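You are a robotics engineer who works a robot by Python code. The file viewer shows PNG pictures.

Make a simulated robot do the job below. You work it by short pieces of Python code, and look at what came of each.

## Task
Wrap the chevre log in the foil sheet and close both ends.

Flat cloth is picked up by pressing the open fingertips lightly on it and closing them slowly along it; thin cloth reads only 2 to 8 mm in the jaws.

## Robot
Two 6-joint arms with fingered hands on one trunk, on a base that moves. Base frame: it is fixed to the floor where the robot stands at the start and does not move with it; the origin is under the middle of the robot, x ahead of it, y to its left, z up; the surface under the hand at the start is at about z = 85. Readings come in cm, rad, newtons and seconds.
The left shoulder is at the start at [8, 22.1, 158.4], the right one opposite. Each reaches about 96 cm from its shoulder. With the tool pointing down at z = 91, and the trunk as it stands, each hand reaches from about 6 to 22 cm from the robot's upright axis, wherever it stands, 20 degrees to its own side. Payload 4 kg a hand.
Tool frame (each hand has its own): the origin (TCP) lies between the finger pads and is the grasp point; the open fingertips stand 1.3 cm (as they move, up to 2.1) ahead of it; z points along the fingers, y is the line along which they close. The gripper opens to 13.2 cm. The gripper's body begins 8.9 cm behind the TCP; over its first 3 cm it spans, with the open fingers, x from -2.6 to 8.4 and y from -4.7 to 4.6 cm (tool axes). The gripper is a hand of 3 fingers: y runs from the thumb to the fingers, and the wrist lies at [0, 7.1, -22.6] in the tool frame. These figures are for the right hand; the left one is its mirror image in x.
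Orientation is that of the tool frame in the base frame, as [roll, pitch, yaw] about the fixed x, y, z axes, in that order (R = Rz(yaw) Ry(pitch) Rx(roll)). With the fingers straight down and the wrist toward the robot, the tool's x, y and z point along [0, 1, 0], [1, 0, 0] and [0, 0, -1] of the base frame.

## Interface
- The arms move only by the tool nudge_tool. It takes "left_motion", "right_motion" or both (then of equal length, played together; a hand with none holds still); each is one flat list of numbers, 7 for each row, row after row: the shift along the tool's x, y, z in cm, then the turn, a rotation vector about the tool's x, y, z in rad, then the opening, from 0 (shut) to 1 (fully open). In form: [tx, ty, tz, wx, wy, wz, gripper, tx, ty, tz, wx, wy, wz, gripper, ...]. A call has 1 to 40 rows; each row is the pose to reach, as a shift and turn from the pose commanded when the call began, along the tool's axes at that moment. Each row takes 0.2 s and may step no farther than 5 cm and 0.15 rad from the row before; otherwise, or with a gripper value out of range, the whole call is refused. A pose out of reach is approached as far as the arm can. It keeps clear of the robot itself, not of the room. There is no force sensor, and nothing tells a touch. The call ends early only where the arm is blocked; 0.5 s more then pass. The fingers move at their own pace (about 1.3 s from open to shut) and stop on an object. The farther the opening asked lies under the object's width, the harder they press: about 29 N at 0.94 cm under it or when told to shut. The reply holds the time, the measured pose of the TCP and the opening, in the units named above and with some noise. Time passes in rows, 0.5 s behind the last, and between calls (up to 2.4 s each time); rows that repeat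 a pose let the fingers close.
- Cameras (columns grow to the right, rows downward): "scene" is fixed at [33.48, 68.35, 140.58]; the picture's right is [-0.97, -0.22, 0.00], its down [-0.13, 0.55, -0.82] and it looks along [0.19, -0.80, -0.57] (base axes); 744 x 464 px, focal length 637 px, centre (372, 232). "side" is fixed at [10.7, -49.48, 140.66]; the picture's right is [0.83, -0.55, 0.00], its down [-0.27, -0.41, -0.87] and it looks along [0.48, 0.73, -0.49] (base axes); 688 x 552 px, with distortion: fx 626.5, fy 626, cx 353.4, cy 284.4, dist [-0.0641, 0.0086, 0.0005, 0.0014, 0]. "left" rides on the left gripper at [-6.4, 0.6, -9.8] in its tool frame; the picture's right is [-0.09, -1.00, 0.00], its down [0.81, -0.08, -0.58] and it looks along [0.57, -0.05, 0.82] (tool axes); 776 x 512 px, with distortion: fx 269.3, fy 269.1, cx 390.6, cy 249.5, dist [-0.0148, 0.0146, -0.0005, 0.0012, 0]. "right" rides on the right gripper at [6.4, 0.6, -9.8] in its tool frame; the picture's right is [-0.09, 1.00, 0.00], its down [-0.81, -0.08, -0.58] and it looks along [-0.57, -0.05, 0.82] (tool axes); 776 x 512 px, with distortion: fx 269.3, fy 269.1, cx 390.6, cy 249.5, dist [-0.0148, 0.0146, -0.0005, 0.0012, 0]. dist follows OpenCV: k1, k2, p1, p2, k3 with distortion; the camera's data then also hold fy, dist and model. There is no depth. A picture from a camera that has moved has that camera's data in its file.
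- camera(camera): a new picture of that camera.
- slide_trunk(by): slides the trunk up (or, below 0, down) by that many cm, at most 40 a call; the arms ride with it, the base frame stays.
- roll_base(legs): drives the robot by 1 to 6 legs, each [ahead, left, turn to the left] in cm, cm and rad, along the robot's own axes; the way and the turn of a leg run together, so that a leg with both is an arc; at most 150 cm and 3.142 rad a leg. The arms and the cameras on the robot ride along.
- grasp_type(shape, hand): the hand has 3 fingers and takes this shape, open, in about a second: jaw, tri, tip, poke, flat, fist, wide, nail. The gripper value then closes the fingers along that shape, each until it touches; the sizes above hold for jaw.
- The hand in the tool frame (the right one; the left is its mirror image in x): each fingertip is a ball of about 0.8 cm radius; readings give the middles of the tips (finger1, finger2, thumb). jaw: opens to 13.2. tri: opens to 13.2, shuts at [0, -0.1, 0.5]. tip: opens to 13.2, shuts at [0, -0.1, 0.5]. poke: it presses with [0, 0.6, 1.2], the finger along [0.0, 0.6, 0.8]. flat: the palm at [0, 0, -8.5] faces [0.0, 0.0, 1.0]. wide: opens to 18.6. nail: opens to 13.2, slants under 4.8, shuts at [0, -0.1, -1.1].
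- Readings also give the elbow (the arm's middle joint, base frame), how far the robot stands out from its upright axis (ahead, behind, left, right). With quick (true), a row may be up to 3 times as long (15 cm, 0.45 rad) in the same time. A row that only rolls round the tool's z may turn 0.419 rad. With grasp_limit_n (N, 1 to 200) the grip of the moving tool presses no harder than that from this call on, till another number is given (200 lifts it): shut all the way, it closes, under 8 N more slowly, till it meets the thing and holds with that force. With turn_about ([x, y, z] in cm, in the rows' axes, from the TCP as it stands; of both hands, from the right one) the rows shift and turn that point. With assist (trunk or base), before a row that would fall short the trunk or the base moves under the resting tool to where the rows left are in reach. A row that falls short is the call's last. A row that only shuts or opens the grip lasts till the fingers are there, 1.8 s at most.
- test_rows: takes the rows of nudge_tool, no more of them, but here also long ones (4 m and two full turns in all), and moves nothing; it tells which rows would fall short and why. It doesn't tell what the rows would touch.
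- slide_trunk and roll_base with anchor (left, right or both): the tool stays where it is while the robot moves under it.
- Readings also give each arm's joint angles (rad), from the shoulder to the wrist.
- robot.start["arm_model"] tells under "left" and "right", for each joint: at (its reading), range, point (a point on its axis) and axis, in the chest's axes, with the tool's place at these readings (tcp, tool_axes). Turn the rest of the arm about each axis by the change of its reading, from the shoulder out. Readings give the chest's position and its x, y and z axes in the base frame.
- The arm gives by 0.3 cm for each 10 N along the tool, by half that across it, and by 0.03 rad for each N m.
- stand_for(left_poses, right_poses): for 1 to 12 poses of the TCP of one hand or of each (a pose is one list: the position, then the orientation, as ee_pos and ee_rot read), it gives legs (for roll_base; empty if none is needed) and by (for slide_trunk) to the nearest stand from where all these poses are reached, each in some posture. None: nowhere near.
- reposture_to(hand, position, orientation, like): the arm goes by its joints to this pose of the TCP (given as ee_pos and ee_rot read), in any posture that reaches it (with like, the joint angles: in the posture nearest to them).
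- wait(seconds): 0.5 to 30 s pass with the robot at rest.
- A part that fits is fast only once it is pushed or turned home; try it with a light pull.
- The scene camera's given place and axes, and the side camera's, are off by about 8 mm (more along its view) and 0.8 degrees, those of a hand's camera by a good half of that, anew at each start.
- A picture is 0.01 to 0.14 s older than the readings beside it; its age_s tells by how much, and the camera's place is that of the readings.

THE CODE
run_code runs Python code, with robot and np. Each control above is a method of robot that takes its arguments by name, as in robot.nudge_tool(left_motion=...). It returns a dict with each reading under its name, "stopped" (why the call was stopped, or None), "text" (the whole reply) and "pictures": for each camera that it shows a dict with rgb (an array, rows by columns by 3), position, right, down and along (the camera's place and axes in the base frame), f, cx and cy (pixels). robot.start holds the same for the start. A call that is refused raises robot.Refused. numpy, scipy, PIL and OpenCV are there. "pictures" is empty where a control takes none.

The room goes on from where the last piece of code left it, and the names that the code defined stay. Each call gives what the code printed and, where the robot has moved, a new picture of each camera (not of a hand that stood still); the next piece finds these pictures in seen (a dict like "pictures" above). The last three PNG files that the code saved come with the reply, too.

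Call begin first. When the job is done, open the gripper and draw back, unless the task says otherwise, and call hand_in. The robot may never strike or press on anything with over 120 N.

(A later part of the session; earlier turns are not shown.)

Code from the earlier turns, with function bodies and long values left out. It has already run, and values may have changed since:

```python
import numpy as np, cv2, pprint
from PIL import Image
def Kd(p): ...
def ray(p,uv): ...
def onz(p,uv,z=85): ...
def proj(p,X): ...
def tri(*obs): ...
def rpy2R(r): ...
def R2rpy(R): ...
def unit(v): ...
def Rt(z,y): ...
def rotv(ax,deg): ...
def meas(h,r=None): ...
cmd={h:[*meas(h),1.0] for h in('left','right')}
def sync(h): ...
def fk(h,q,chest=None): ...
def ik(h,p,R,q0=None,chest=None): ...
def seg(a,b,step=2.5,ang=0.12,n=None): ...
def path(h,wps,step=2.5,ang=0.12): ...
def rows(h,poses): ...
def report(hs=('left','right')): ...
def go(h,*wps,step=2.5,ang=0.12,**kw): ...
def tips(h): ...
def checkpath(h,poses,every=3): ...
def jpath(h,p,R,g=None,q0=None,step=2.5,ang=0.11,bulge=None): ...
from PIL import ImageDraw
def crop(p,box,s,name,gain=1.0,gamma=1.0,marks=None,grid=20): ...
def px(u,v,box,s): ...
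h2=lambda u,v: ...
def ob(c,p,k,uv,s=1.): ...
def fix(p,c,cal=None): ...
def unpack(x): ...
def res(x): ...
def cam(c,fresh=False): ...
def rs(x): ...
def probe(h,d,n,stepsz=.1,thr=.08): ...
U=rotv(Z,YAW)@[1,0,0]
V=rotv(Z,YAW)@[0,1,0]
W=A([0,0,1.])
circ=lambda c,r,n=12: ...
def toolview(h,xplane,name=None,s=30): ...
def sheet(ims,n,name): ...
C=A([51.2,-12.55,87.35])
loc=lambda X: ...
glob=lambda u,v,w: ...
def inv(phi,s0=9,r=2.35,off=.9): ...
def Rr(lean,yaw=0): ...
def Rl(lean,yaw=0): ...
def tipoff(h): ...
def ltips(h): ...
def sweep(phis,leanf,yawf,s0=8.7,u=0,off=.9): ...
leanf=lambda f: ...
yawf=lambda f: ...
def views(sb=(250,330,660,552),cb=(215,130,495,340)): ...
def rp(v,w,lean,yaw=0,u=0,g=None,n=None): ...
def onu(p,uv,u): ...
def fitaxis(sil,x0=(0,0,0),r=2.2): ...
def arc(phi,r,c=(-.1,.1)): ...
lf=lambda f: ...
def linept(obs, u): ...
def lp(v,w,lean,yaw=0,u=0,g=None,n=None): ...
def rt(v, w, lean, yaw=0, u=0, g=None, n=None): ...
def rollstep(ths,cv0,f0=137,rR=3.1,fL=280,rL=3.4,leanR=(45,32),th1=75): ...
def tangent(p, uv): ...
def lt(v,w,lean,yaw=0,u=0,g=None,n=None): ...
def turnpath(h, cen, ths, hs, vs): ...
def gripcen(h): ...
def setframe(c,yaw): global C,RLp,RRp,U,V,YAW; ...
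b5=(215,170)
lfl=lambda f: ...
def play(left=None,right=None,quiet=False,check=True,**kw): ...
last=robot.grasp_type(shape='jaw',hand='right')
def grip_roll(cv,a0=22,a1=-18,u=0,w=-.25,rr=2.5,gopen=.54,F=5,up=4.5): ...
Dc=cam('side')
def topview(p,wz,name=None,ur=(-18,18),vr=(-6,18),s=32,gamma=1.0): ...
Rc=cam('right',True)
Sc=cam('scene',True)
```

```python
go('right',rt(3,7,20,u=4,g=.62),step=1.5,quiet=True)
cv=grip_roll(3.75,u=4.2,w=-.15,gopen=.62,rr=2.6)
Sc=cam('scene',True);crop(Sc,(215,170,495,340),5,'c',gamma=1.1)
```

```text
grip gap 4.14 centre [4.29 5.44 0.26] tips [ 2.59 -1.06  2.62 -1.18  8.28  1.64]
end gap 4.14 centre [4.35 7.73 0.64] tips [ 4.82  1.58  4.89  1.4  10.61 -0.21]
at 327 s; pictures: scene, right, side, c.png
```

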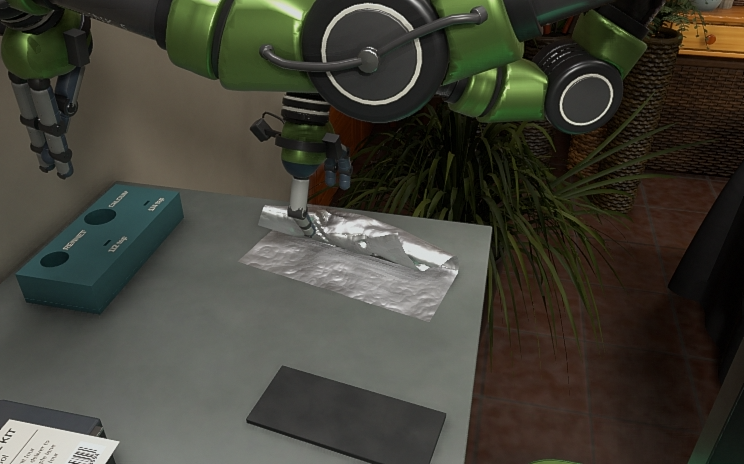

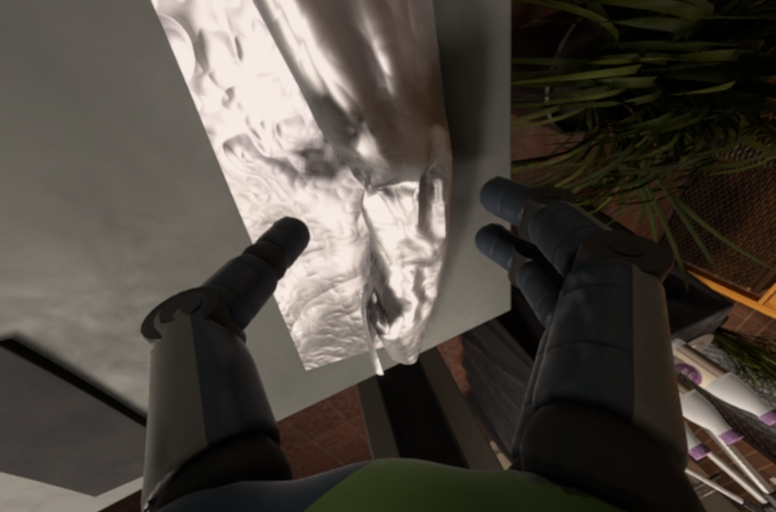

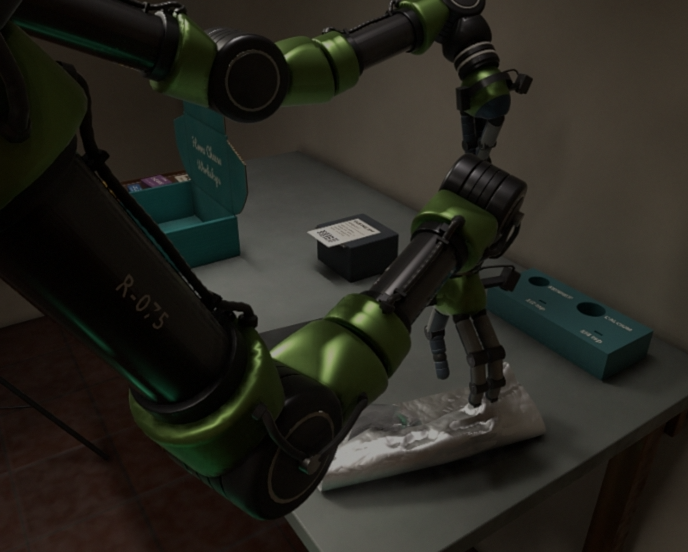

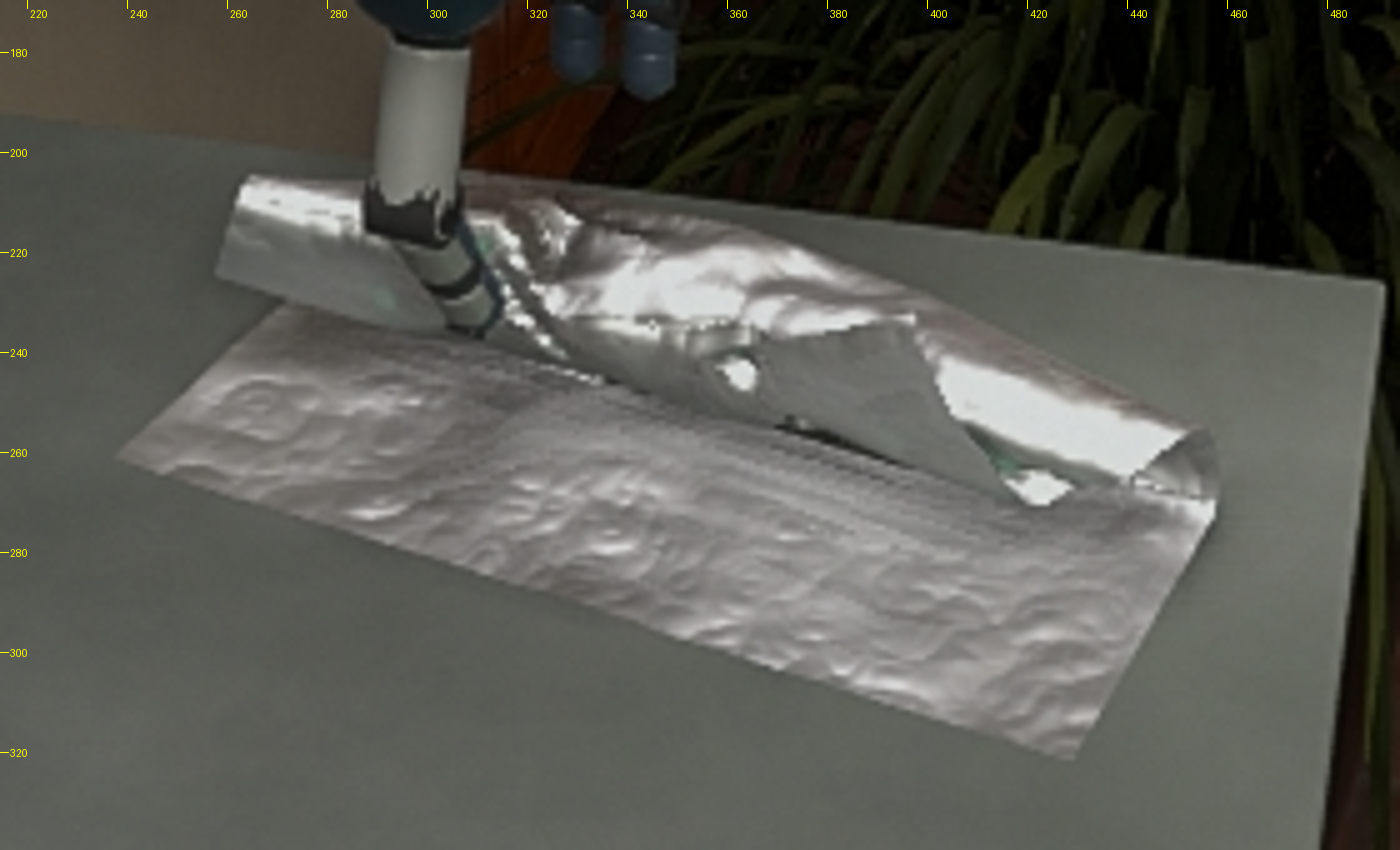

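```python
go('right',rt(4.5,12,0,u=6,g=1),step=1.5)
Rc=cam('right',True);Sc=cam('scene',True)
im1=topview(Rc,0,None,gamma=1.5,s=26,vr=(-4,16))
go('right',rt(4.5,12,0,u=-3,g=1),step=1.5)
Rc2=cam('right',True)
im2=topview(Rc2,0,None,gamma=1.5,s=26,vr=(-4,16));sheet([im1,im2],2,'a')
print('NL',loc(onz(Sc,px(1074,760,b5,5),85.1)),'FL',loc(onz(Sc,px(116,458,b5,5),85.1)))
go('right',rt(-8,9,25,g=.3),rt(-17,1,52,-5),step=2)
Dc=cam('side',True);Sc=cam('scene',True);crop(Dc,(270,350,600,540),4,'b',gamma=.65);crop(Sc,(215,170,495,340),5,'c',gamma=.9)
```

```text
right pos [57.6  -8.09 99.91] err [-0.04  0.25  0.06] rot err [-0.0, 0.002, -0.005] gap 13.18 q [-0.143, 0.354, 0.0, 1.719, 0.661, -1.751, 2.143]
right pos [48.82 -6.7  99.82] err [ 0.01 -0.07 -0.03] rot err [-0.001, 0.0, -0.005] gap 13.18 q [-0.218, 0.15, 0.0, 2.004, 0.642, -1.777, 2.243]
NL [-15.04  14.89  -2.3 ] FL [14.73 13.68 -2.3 ]
right pos [ 47.76 -28.71  88.52] err [ 0.21 -0.07 -0.16] rot err [-0.001, -0.002, -0.005] gap 3.98 q [0.696, 0.178, 0.0, 1.204, 1.525, -1.981, 1.375]
at 334 s; pictures: scene, right, side, a.png, b.png, c.png
```

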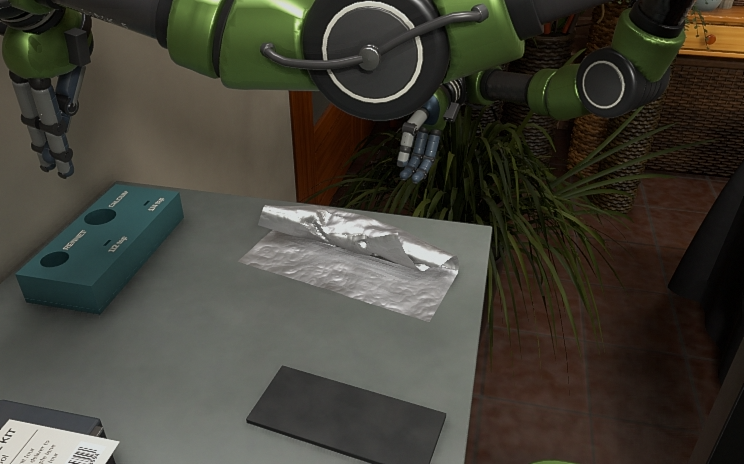

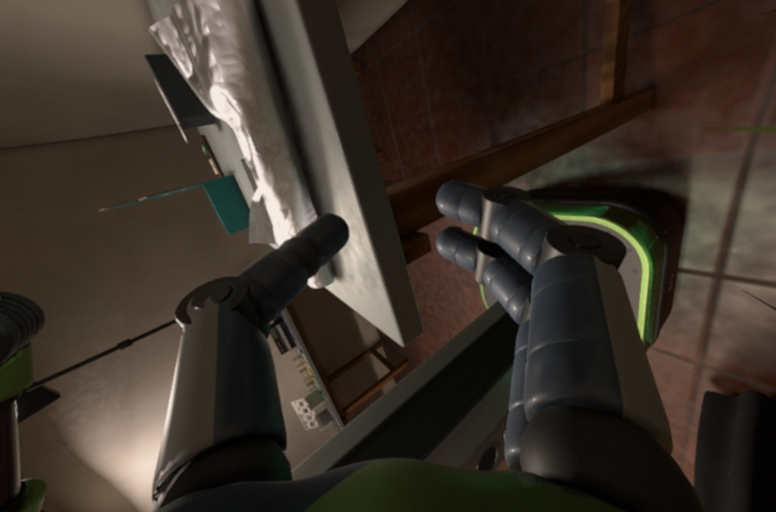

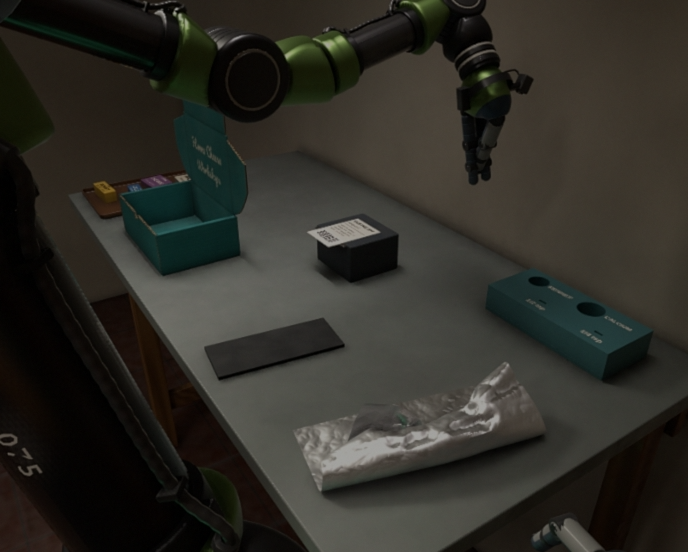

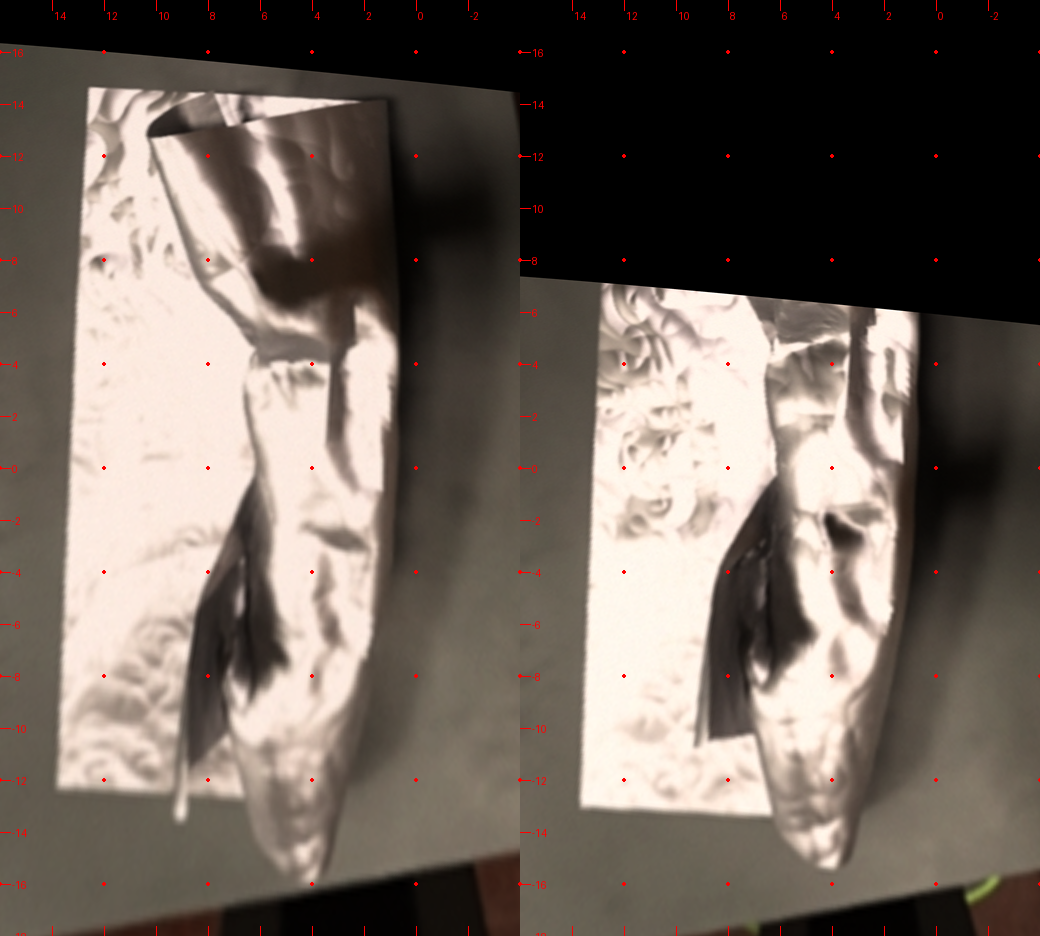

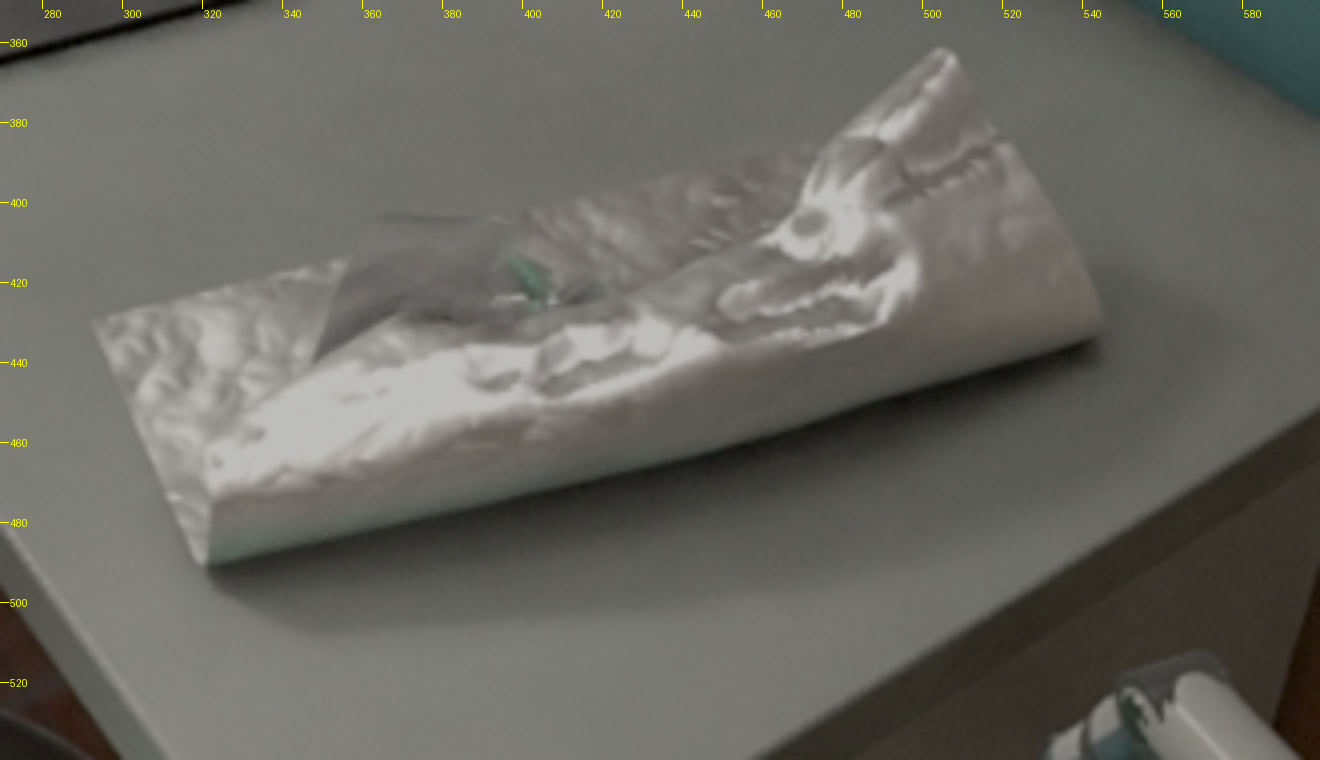

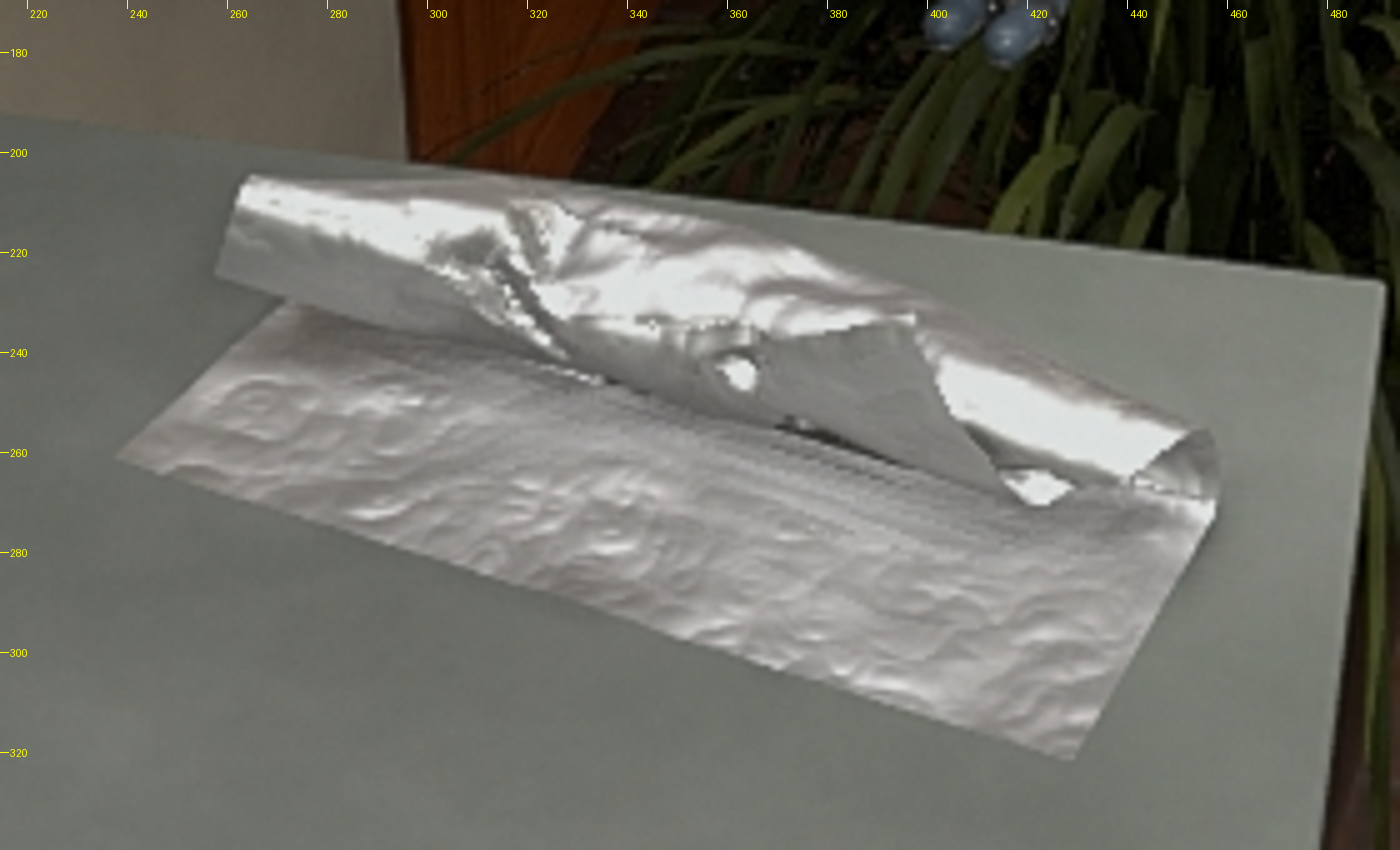

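```python
def gstate(tag):
    t=ltips('right');c=((t[0]+t[1])/2+t[2])/2;print(tag,'gap',last['right_finger_gap'],'centre',c,'tips',t[:,1:].ravel());return c
def grip_at(cv,a0=22,u=0,w=-.15,gopen=.58,F=6,up=4.5):
    sh=lambda a,s:(s*np.cos(np.radians(a)),s*np.sin(np.radians(a)))
    dv,dw=sh(a0,(gopen*13.2-6.1)/2)
    go('right',rt(cv+dv-up*np.sin(np.radians(a0))*.6,w+dw+up,a0,u=u,g=gopen),step=1.5,ang=.12,quiet=True,grasp_limit_n=10)
    go('right',rt(cv+dv,w+dw,a0,u=u),rt(cv,w,a0,u=u,g=.4,n=5),(None,None,None,2),step=.9,quiet=True)
    gstate('pre')
    go('right',(None,None,0,1),(None,None,0,5),grasp_limit_n=F,quiet=True)
    return gstate('grip')
def roll_by(deg,rr=2.55):
    ths=np.r_[np.linspace(0,deg,15)[1:],deg]
    play(right=turnpath('right',gripcen('right'),ths,0*ths,rr*np.radians(ths)),quiet=True)
    return gstate('end')
def let_go(gopen=.66,up=5):
    p,R,_=cmd['right'];s=(gopen*13.2-4.7)/2
    # open with the low (thumb) tip sliding out level
    go('right',(p+s*abs(R[2,1])*W*.9,R,gopen,4),(None,None,None,2),quiet=True)
    go('right',(cmd['right'][0]+up*unit(W-R[:,2]),None,None),step=1,quiet=True)
go('right',rt(-6,9,28,u=1.2,g=.58),step=2,quiet=True)
c=grip_at(3.4,u=1.2)
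```

```text
pre gap 5.23 centre [ 1.34  3.72 -0.26] tips [ 0.46 -1.5   0.5  -1.54  6.96  0.99]
grip gap 4.61 centre [ 1.37  3.65 -0.28] tips [ 0.66 -1.52  0.87 -1.51  6.53  0.95]
at 343 s; pictures: scene, right, side
```

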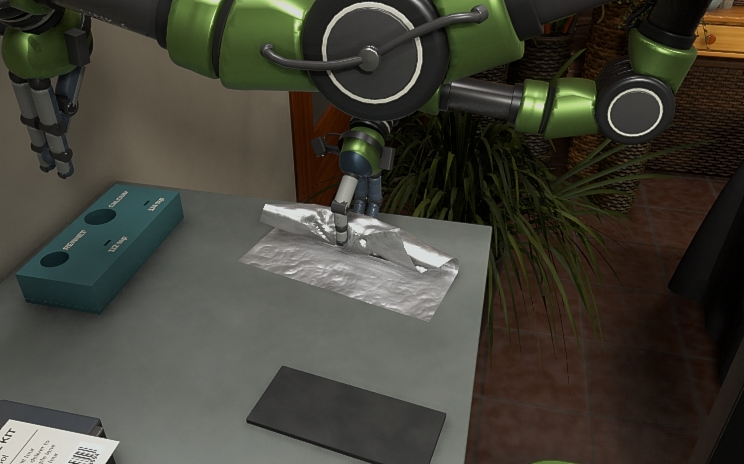

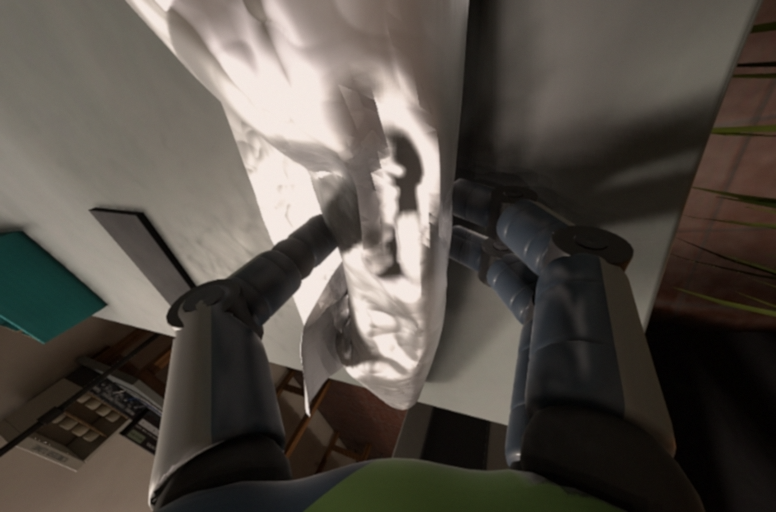

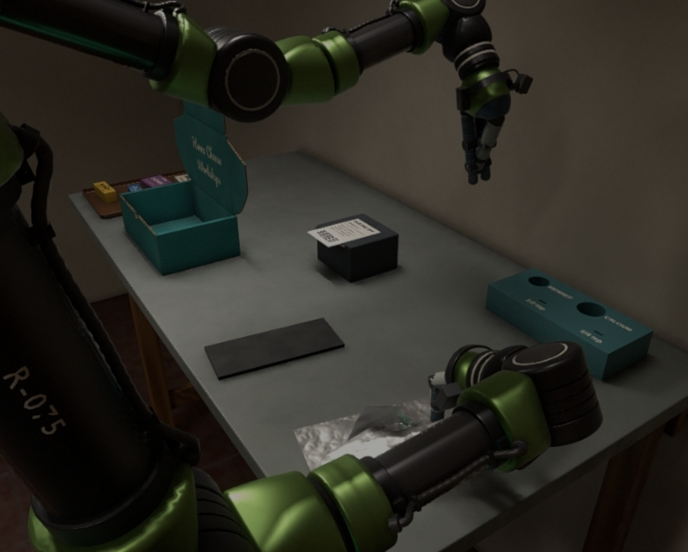

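```python
import inspect
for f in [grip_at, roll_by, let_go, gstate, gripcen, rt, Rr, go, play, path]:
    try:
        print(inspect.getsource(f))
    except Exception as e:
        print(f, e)
print(gstate())
```

```text
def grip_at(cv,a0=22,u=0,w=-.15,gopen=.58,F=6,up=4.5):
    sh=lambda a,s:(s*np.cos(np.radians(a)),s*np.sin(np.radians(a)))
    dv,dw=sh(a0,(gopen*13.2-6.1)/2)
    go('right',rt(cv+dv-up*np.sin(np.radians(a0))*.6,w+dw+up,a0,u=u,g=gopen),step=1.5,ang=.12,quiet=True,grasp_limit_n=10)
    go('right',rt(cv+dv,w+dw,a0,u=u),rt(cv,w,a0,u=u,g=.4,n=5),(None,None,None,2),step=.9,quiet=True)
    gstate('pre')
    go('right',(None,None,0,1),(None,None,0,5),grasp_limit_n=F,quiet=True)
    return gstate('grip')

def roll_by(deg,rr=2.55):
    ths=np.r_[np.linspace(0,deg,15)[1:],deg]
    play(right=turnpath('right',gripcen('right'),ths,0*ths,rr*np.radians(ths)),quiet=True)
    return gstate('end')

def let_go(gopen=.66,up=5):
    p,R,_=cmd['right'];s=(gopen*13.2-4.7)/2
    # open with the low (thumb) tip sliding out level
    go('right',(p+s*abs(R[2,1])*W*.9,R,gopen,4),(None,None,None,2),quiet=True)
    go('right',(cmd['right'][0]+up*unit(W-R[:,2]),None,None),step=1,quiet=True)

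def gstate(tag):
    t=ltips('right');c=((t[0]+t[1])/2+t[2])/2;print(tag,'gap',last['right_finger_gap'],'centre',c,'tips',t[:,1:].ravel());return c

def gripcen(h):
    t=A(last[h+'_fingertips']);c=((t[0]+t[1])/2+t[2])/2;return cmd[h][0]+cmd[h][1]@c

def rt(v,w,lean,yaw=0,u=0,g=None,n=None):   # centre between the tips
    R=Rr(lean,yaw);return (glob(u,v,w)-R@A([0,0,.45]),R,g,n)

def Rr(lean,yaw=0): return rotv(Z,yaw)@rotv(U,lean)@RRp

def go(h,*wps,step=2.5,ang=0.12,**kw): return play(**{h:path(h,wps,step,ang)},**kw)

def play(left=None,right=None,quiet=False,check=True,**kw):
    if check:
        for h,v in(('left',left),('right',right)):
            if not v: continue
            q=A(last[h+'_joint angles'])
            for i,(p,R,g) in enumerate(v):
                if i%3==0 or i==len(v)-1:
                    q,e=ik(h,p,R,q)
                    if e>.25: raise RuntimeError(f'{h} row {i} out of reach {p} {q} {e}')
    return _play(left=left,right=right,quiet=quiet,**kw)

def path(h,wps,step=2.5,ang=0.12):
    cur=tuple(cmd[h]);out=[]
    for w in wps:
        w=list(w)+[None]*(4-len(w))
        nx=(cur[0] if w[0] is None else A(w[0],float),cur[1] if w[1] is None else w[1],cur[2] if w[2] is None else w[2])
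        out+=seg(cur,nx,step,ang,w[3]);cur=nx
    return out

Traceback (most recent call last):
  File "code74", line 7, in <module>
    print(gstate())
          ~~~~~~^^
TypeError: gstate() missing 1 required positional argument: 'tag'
at 343 s; pictures: none, as the robot has not moved
```

```python
gstate('now')
roll_by(40)
let_go()
ps=cam('scene');pd=cam('side');pr=cam('right')
crop(ps,(215,170,495,340),5,'a.png')
crop(pd,(270,350,600,540),4,'b.png',gamma=.65)
```

```text
now gap 4.61 centre [ 1.37  3.65 -0.28] tips [ 0.66 -1.52  0.87 -1.51  6.53  0.95]
end gap 4.61 centre [ 1.33  5.3  -0.29] tips [ 2.14  0.6   2.4   0.57  8.32 -1.16]
at 350 s; pictures: scene, right, side, a.png.png, b.png.png
```

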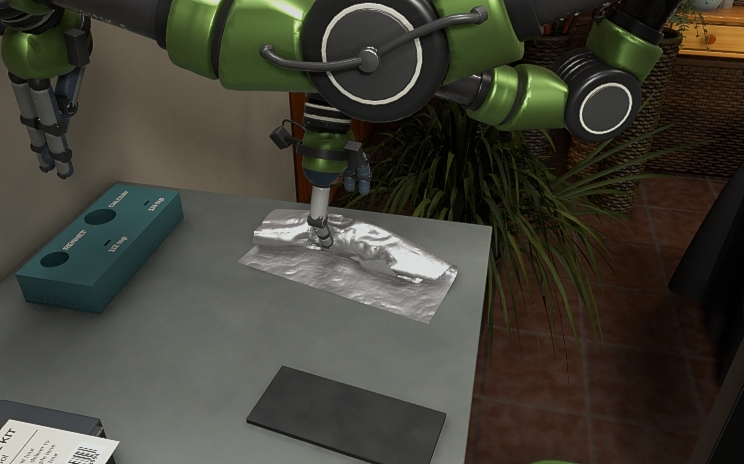

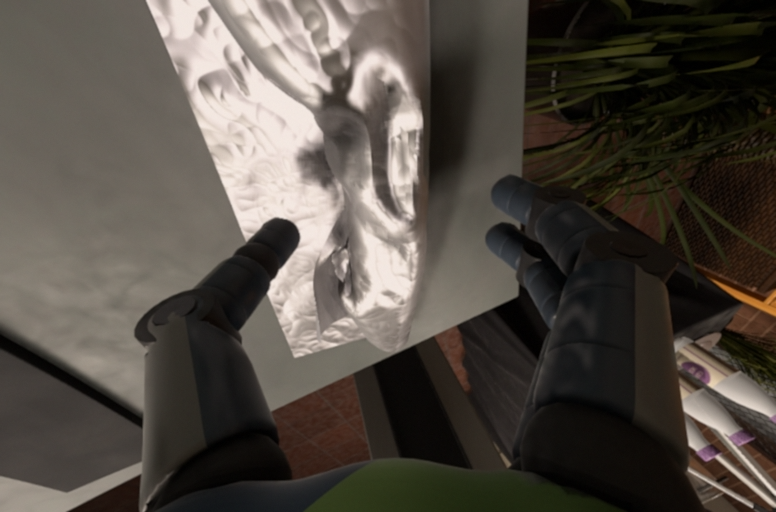

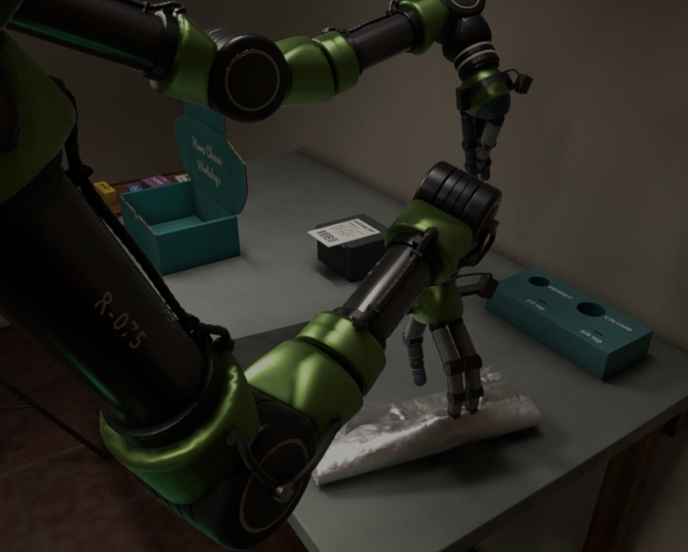

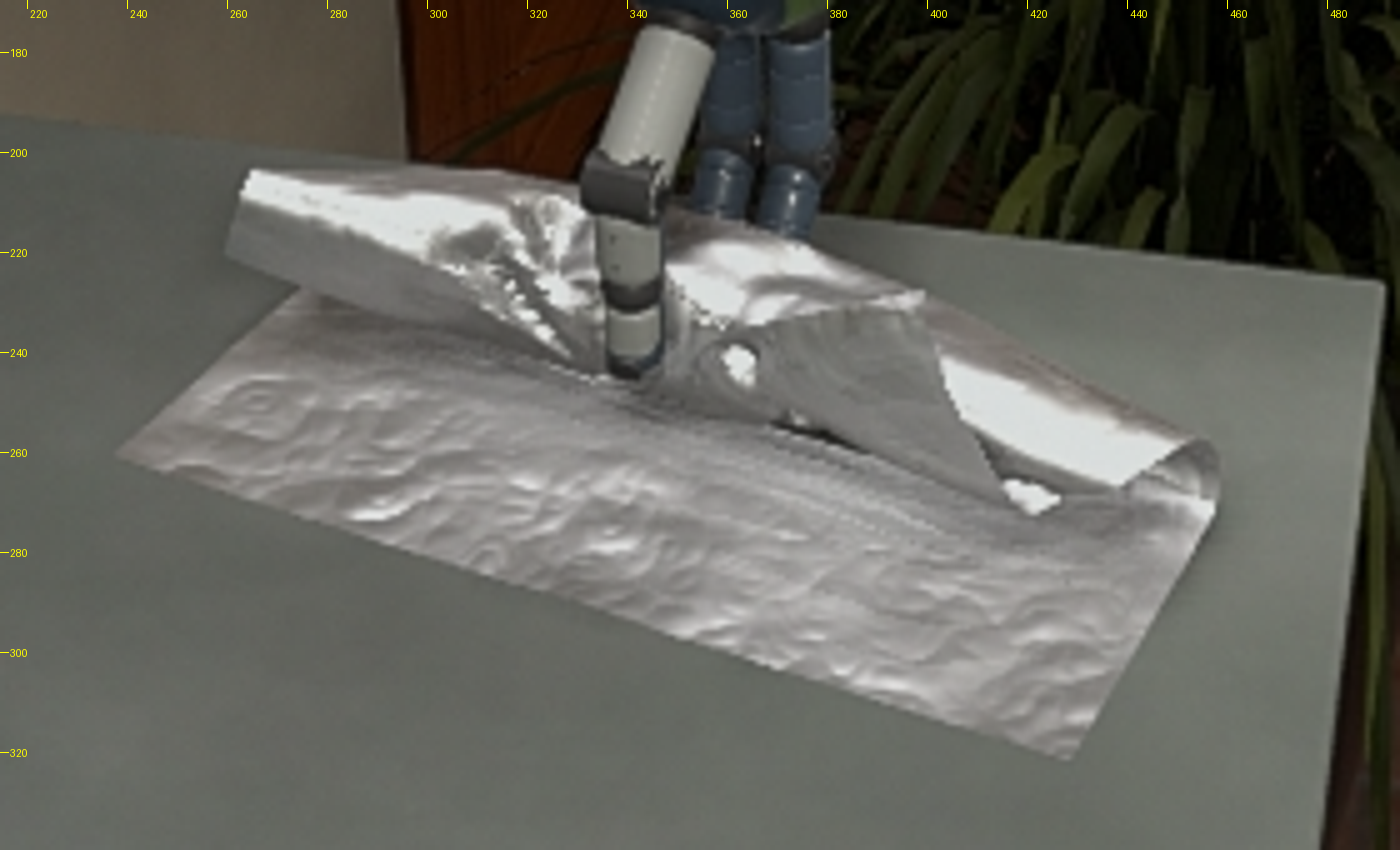

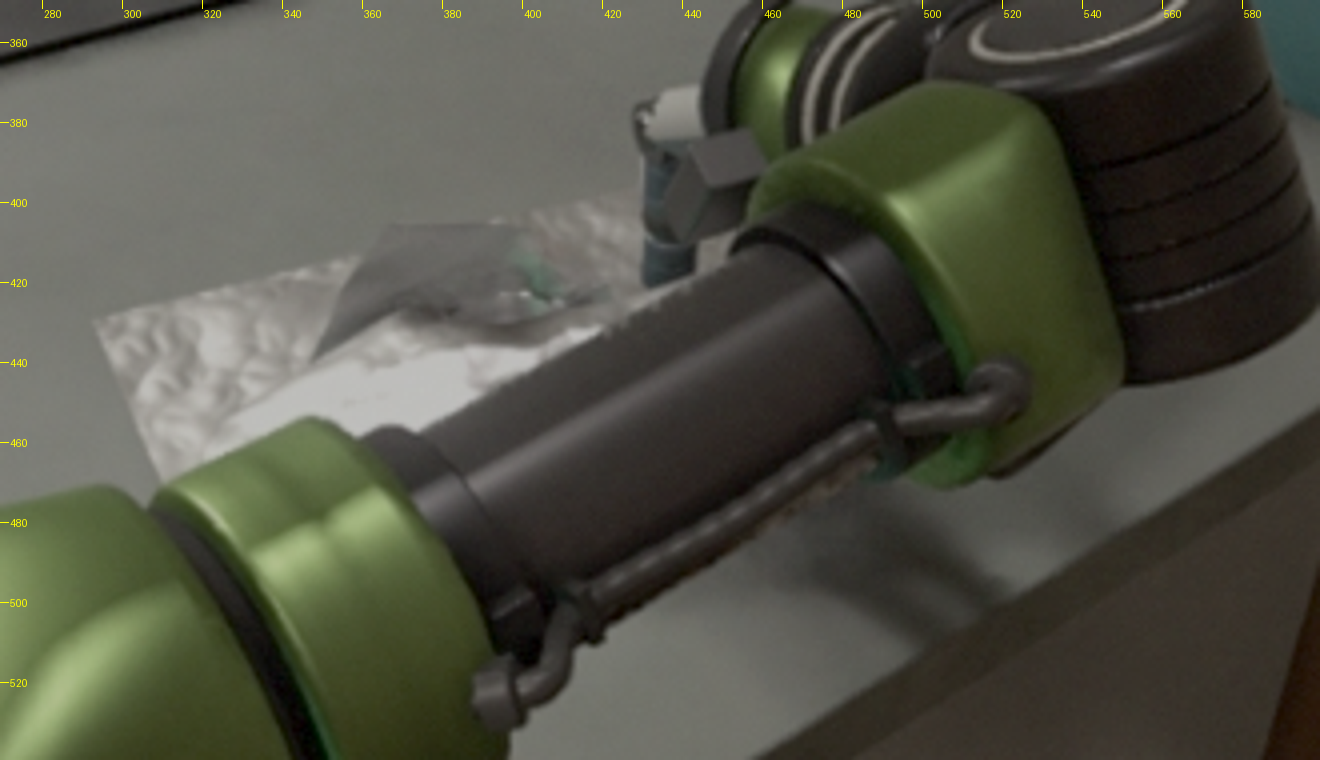

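```python
ps=cam('scene',fresh=True);pd=cam('side',fresh=True);pr=cam('right',fresh=True)
crop(ps,(215,170,495,340),5,'a')
crop(pd,(270,350,600,540),4,'b',gamma=.65)
```

```text
at 350 s; pictures: a.png, b.png
```

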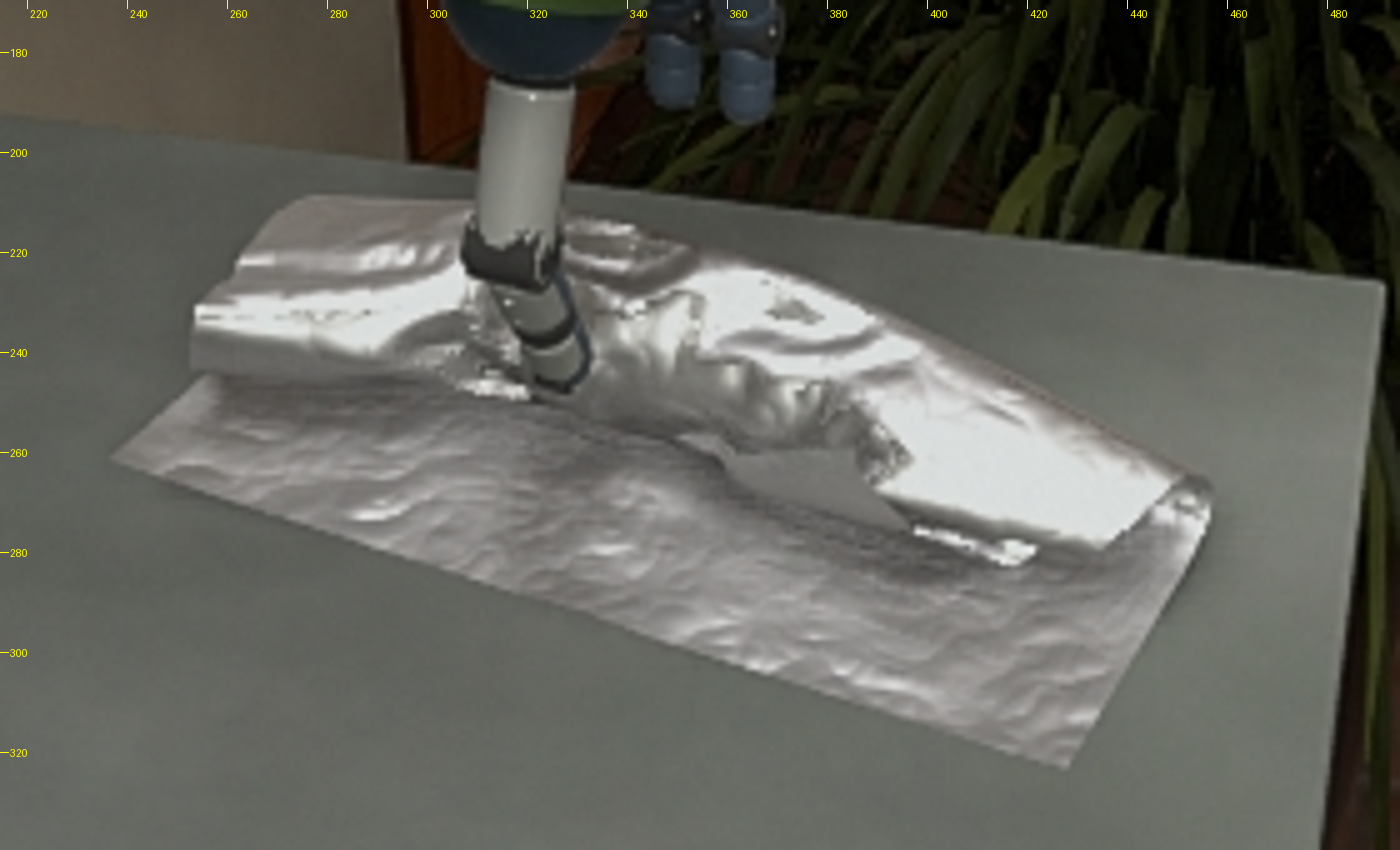

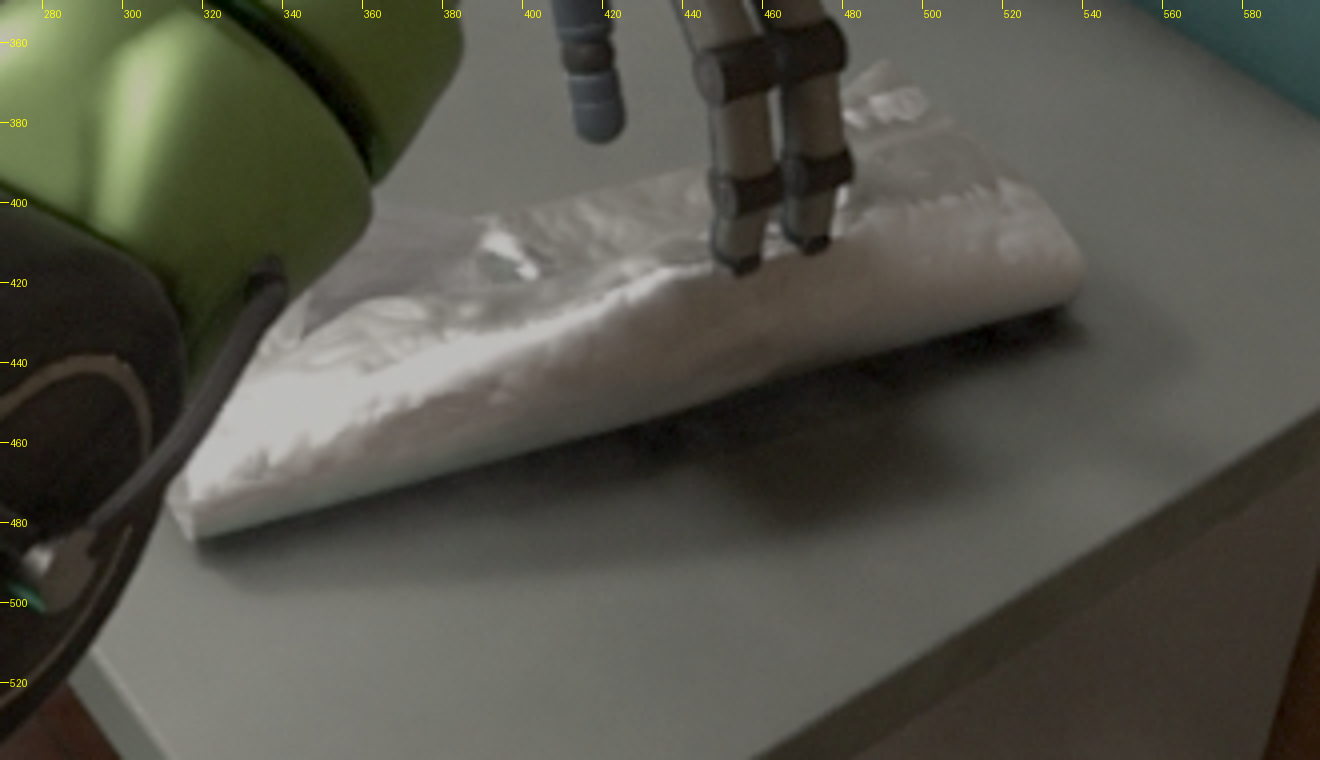

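```python
c=grip_at(5.1,u=1.2)
if last['right_finger_gap']<5.2 and last['right_finger_gap']>4.0:
    roll_by(40); let_go()
def look():
    global ps,pd,pr
    ps=cam('scene',fresh=True);pd=cam('side',fresh=True);pr=cam('right',fresh=True)
    crop(ps,(215,170,495,340),5,'a')
    crop(pd,(270,330,600,520),4,'b',gamma=.65)
look()
```

```text
pre gap 5.21 centre [ 1.42  5.46 -0.11] tips [ 2.18 -1.48  2.3  -1.41  8.67  1.23]
grip gap 4.05 centre [1.44 7.12 0.41] tips [ 4.21 -0.89  4.3  -0.87 10.    1.7 ]
end gap 3.96 centre [1.37 9.43 0.61] tips [ 6.5   1.41  6.53  1.38 12.35 -0.16]
at 364 s; pictures: scene, right, side, a.png, b.png
```

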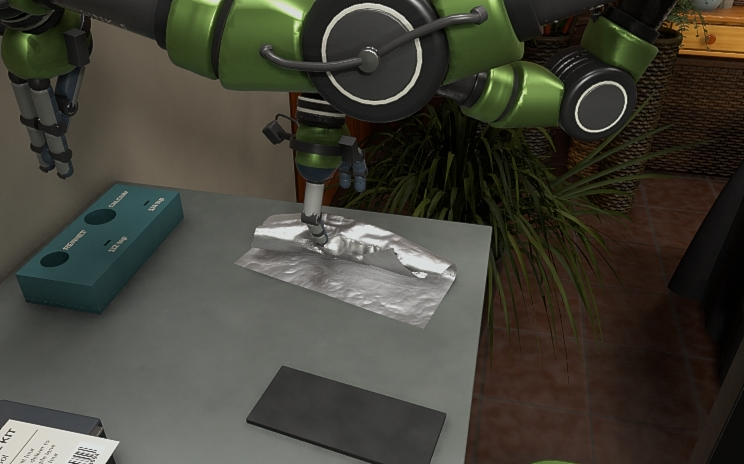

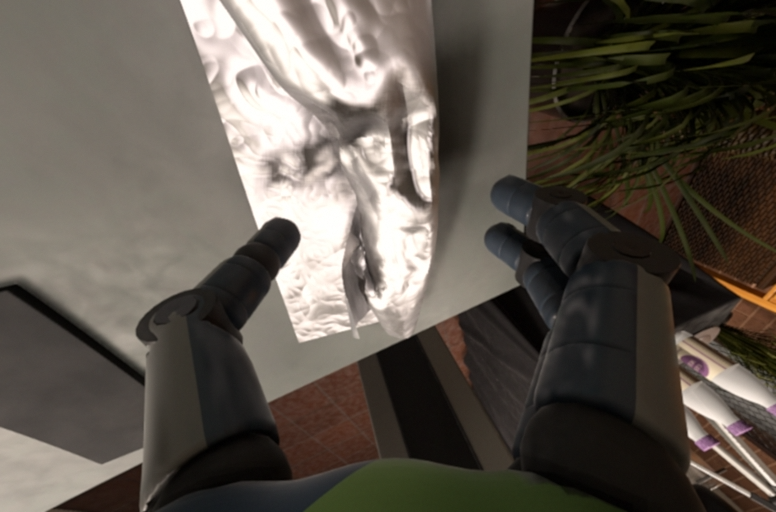

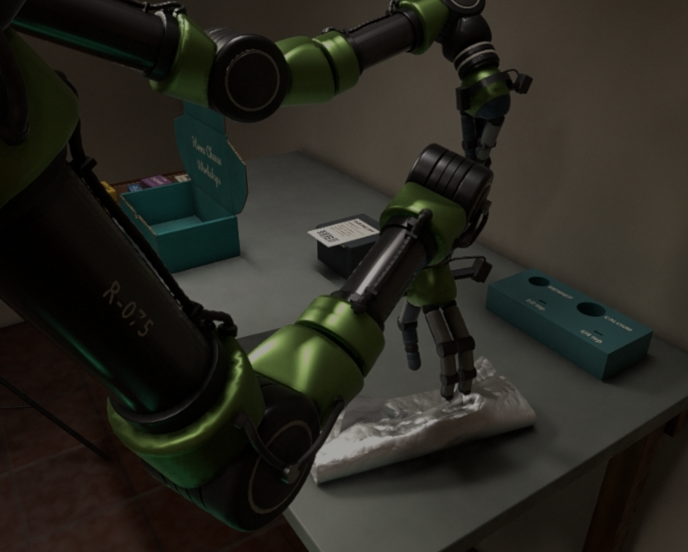

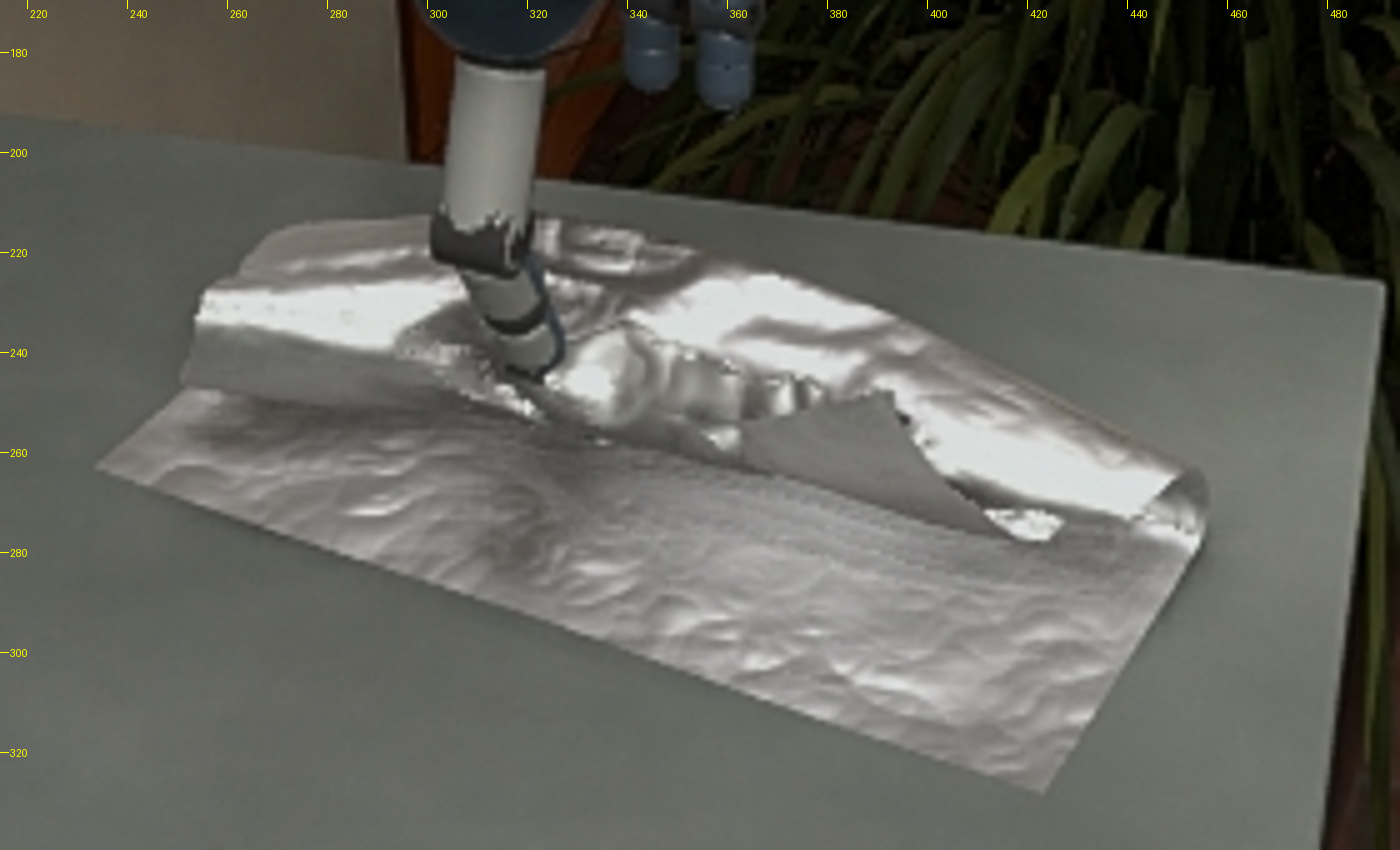

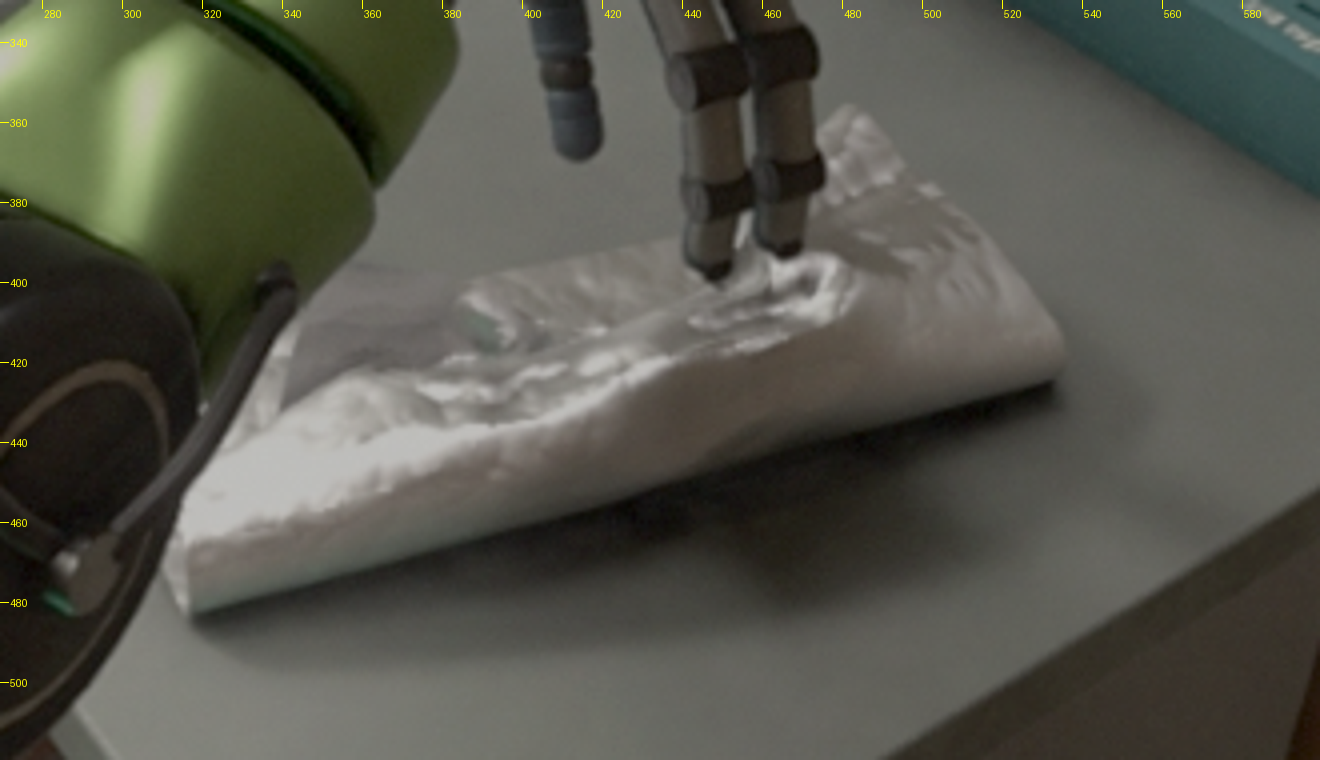

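```python
go('right',rt(6,9,5,u=-1,g=.9),step=2,quiet=True)
pr=cam('right',fresh=True);ps=cam('scene',fresh=True)
im1=topview(pr,1.0,None,ur=(-18,18),vr=(-4,20),s=26)
im2=topview(ps,-2.2,None,ur=(-18,18),vr=(-4,20),s=26)
o=Image.new('RGB',(im1.width*2,im1.height));o.paste(im1,(0,0));o.paste(im2,(im1.width,0));o.save('a.png')
crop(pr,(200,0,600,450),2.4,'b',gamma=1.6)
```

```text
at 366 s; pictures: scene, right, side, a.png, b.png
```

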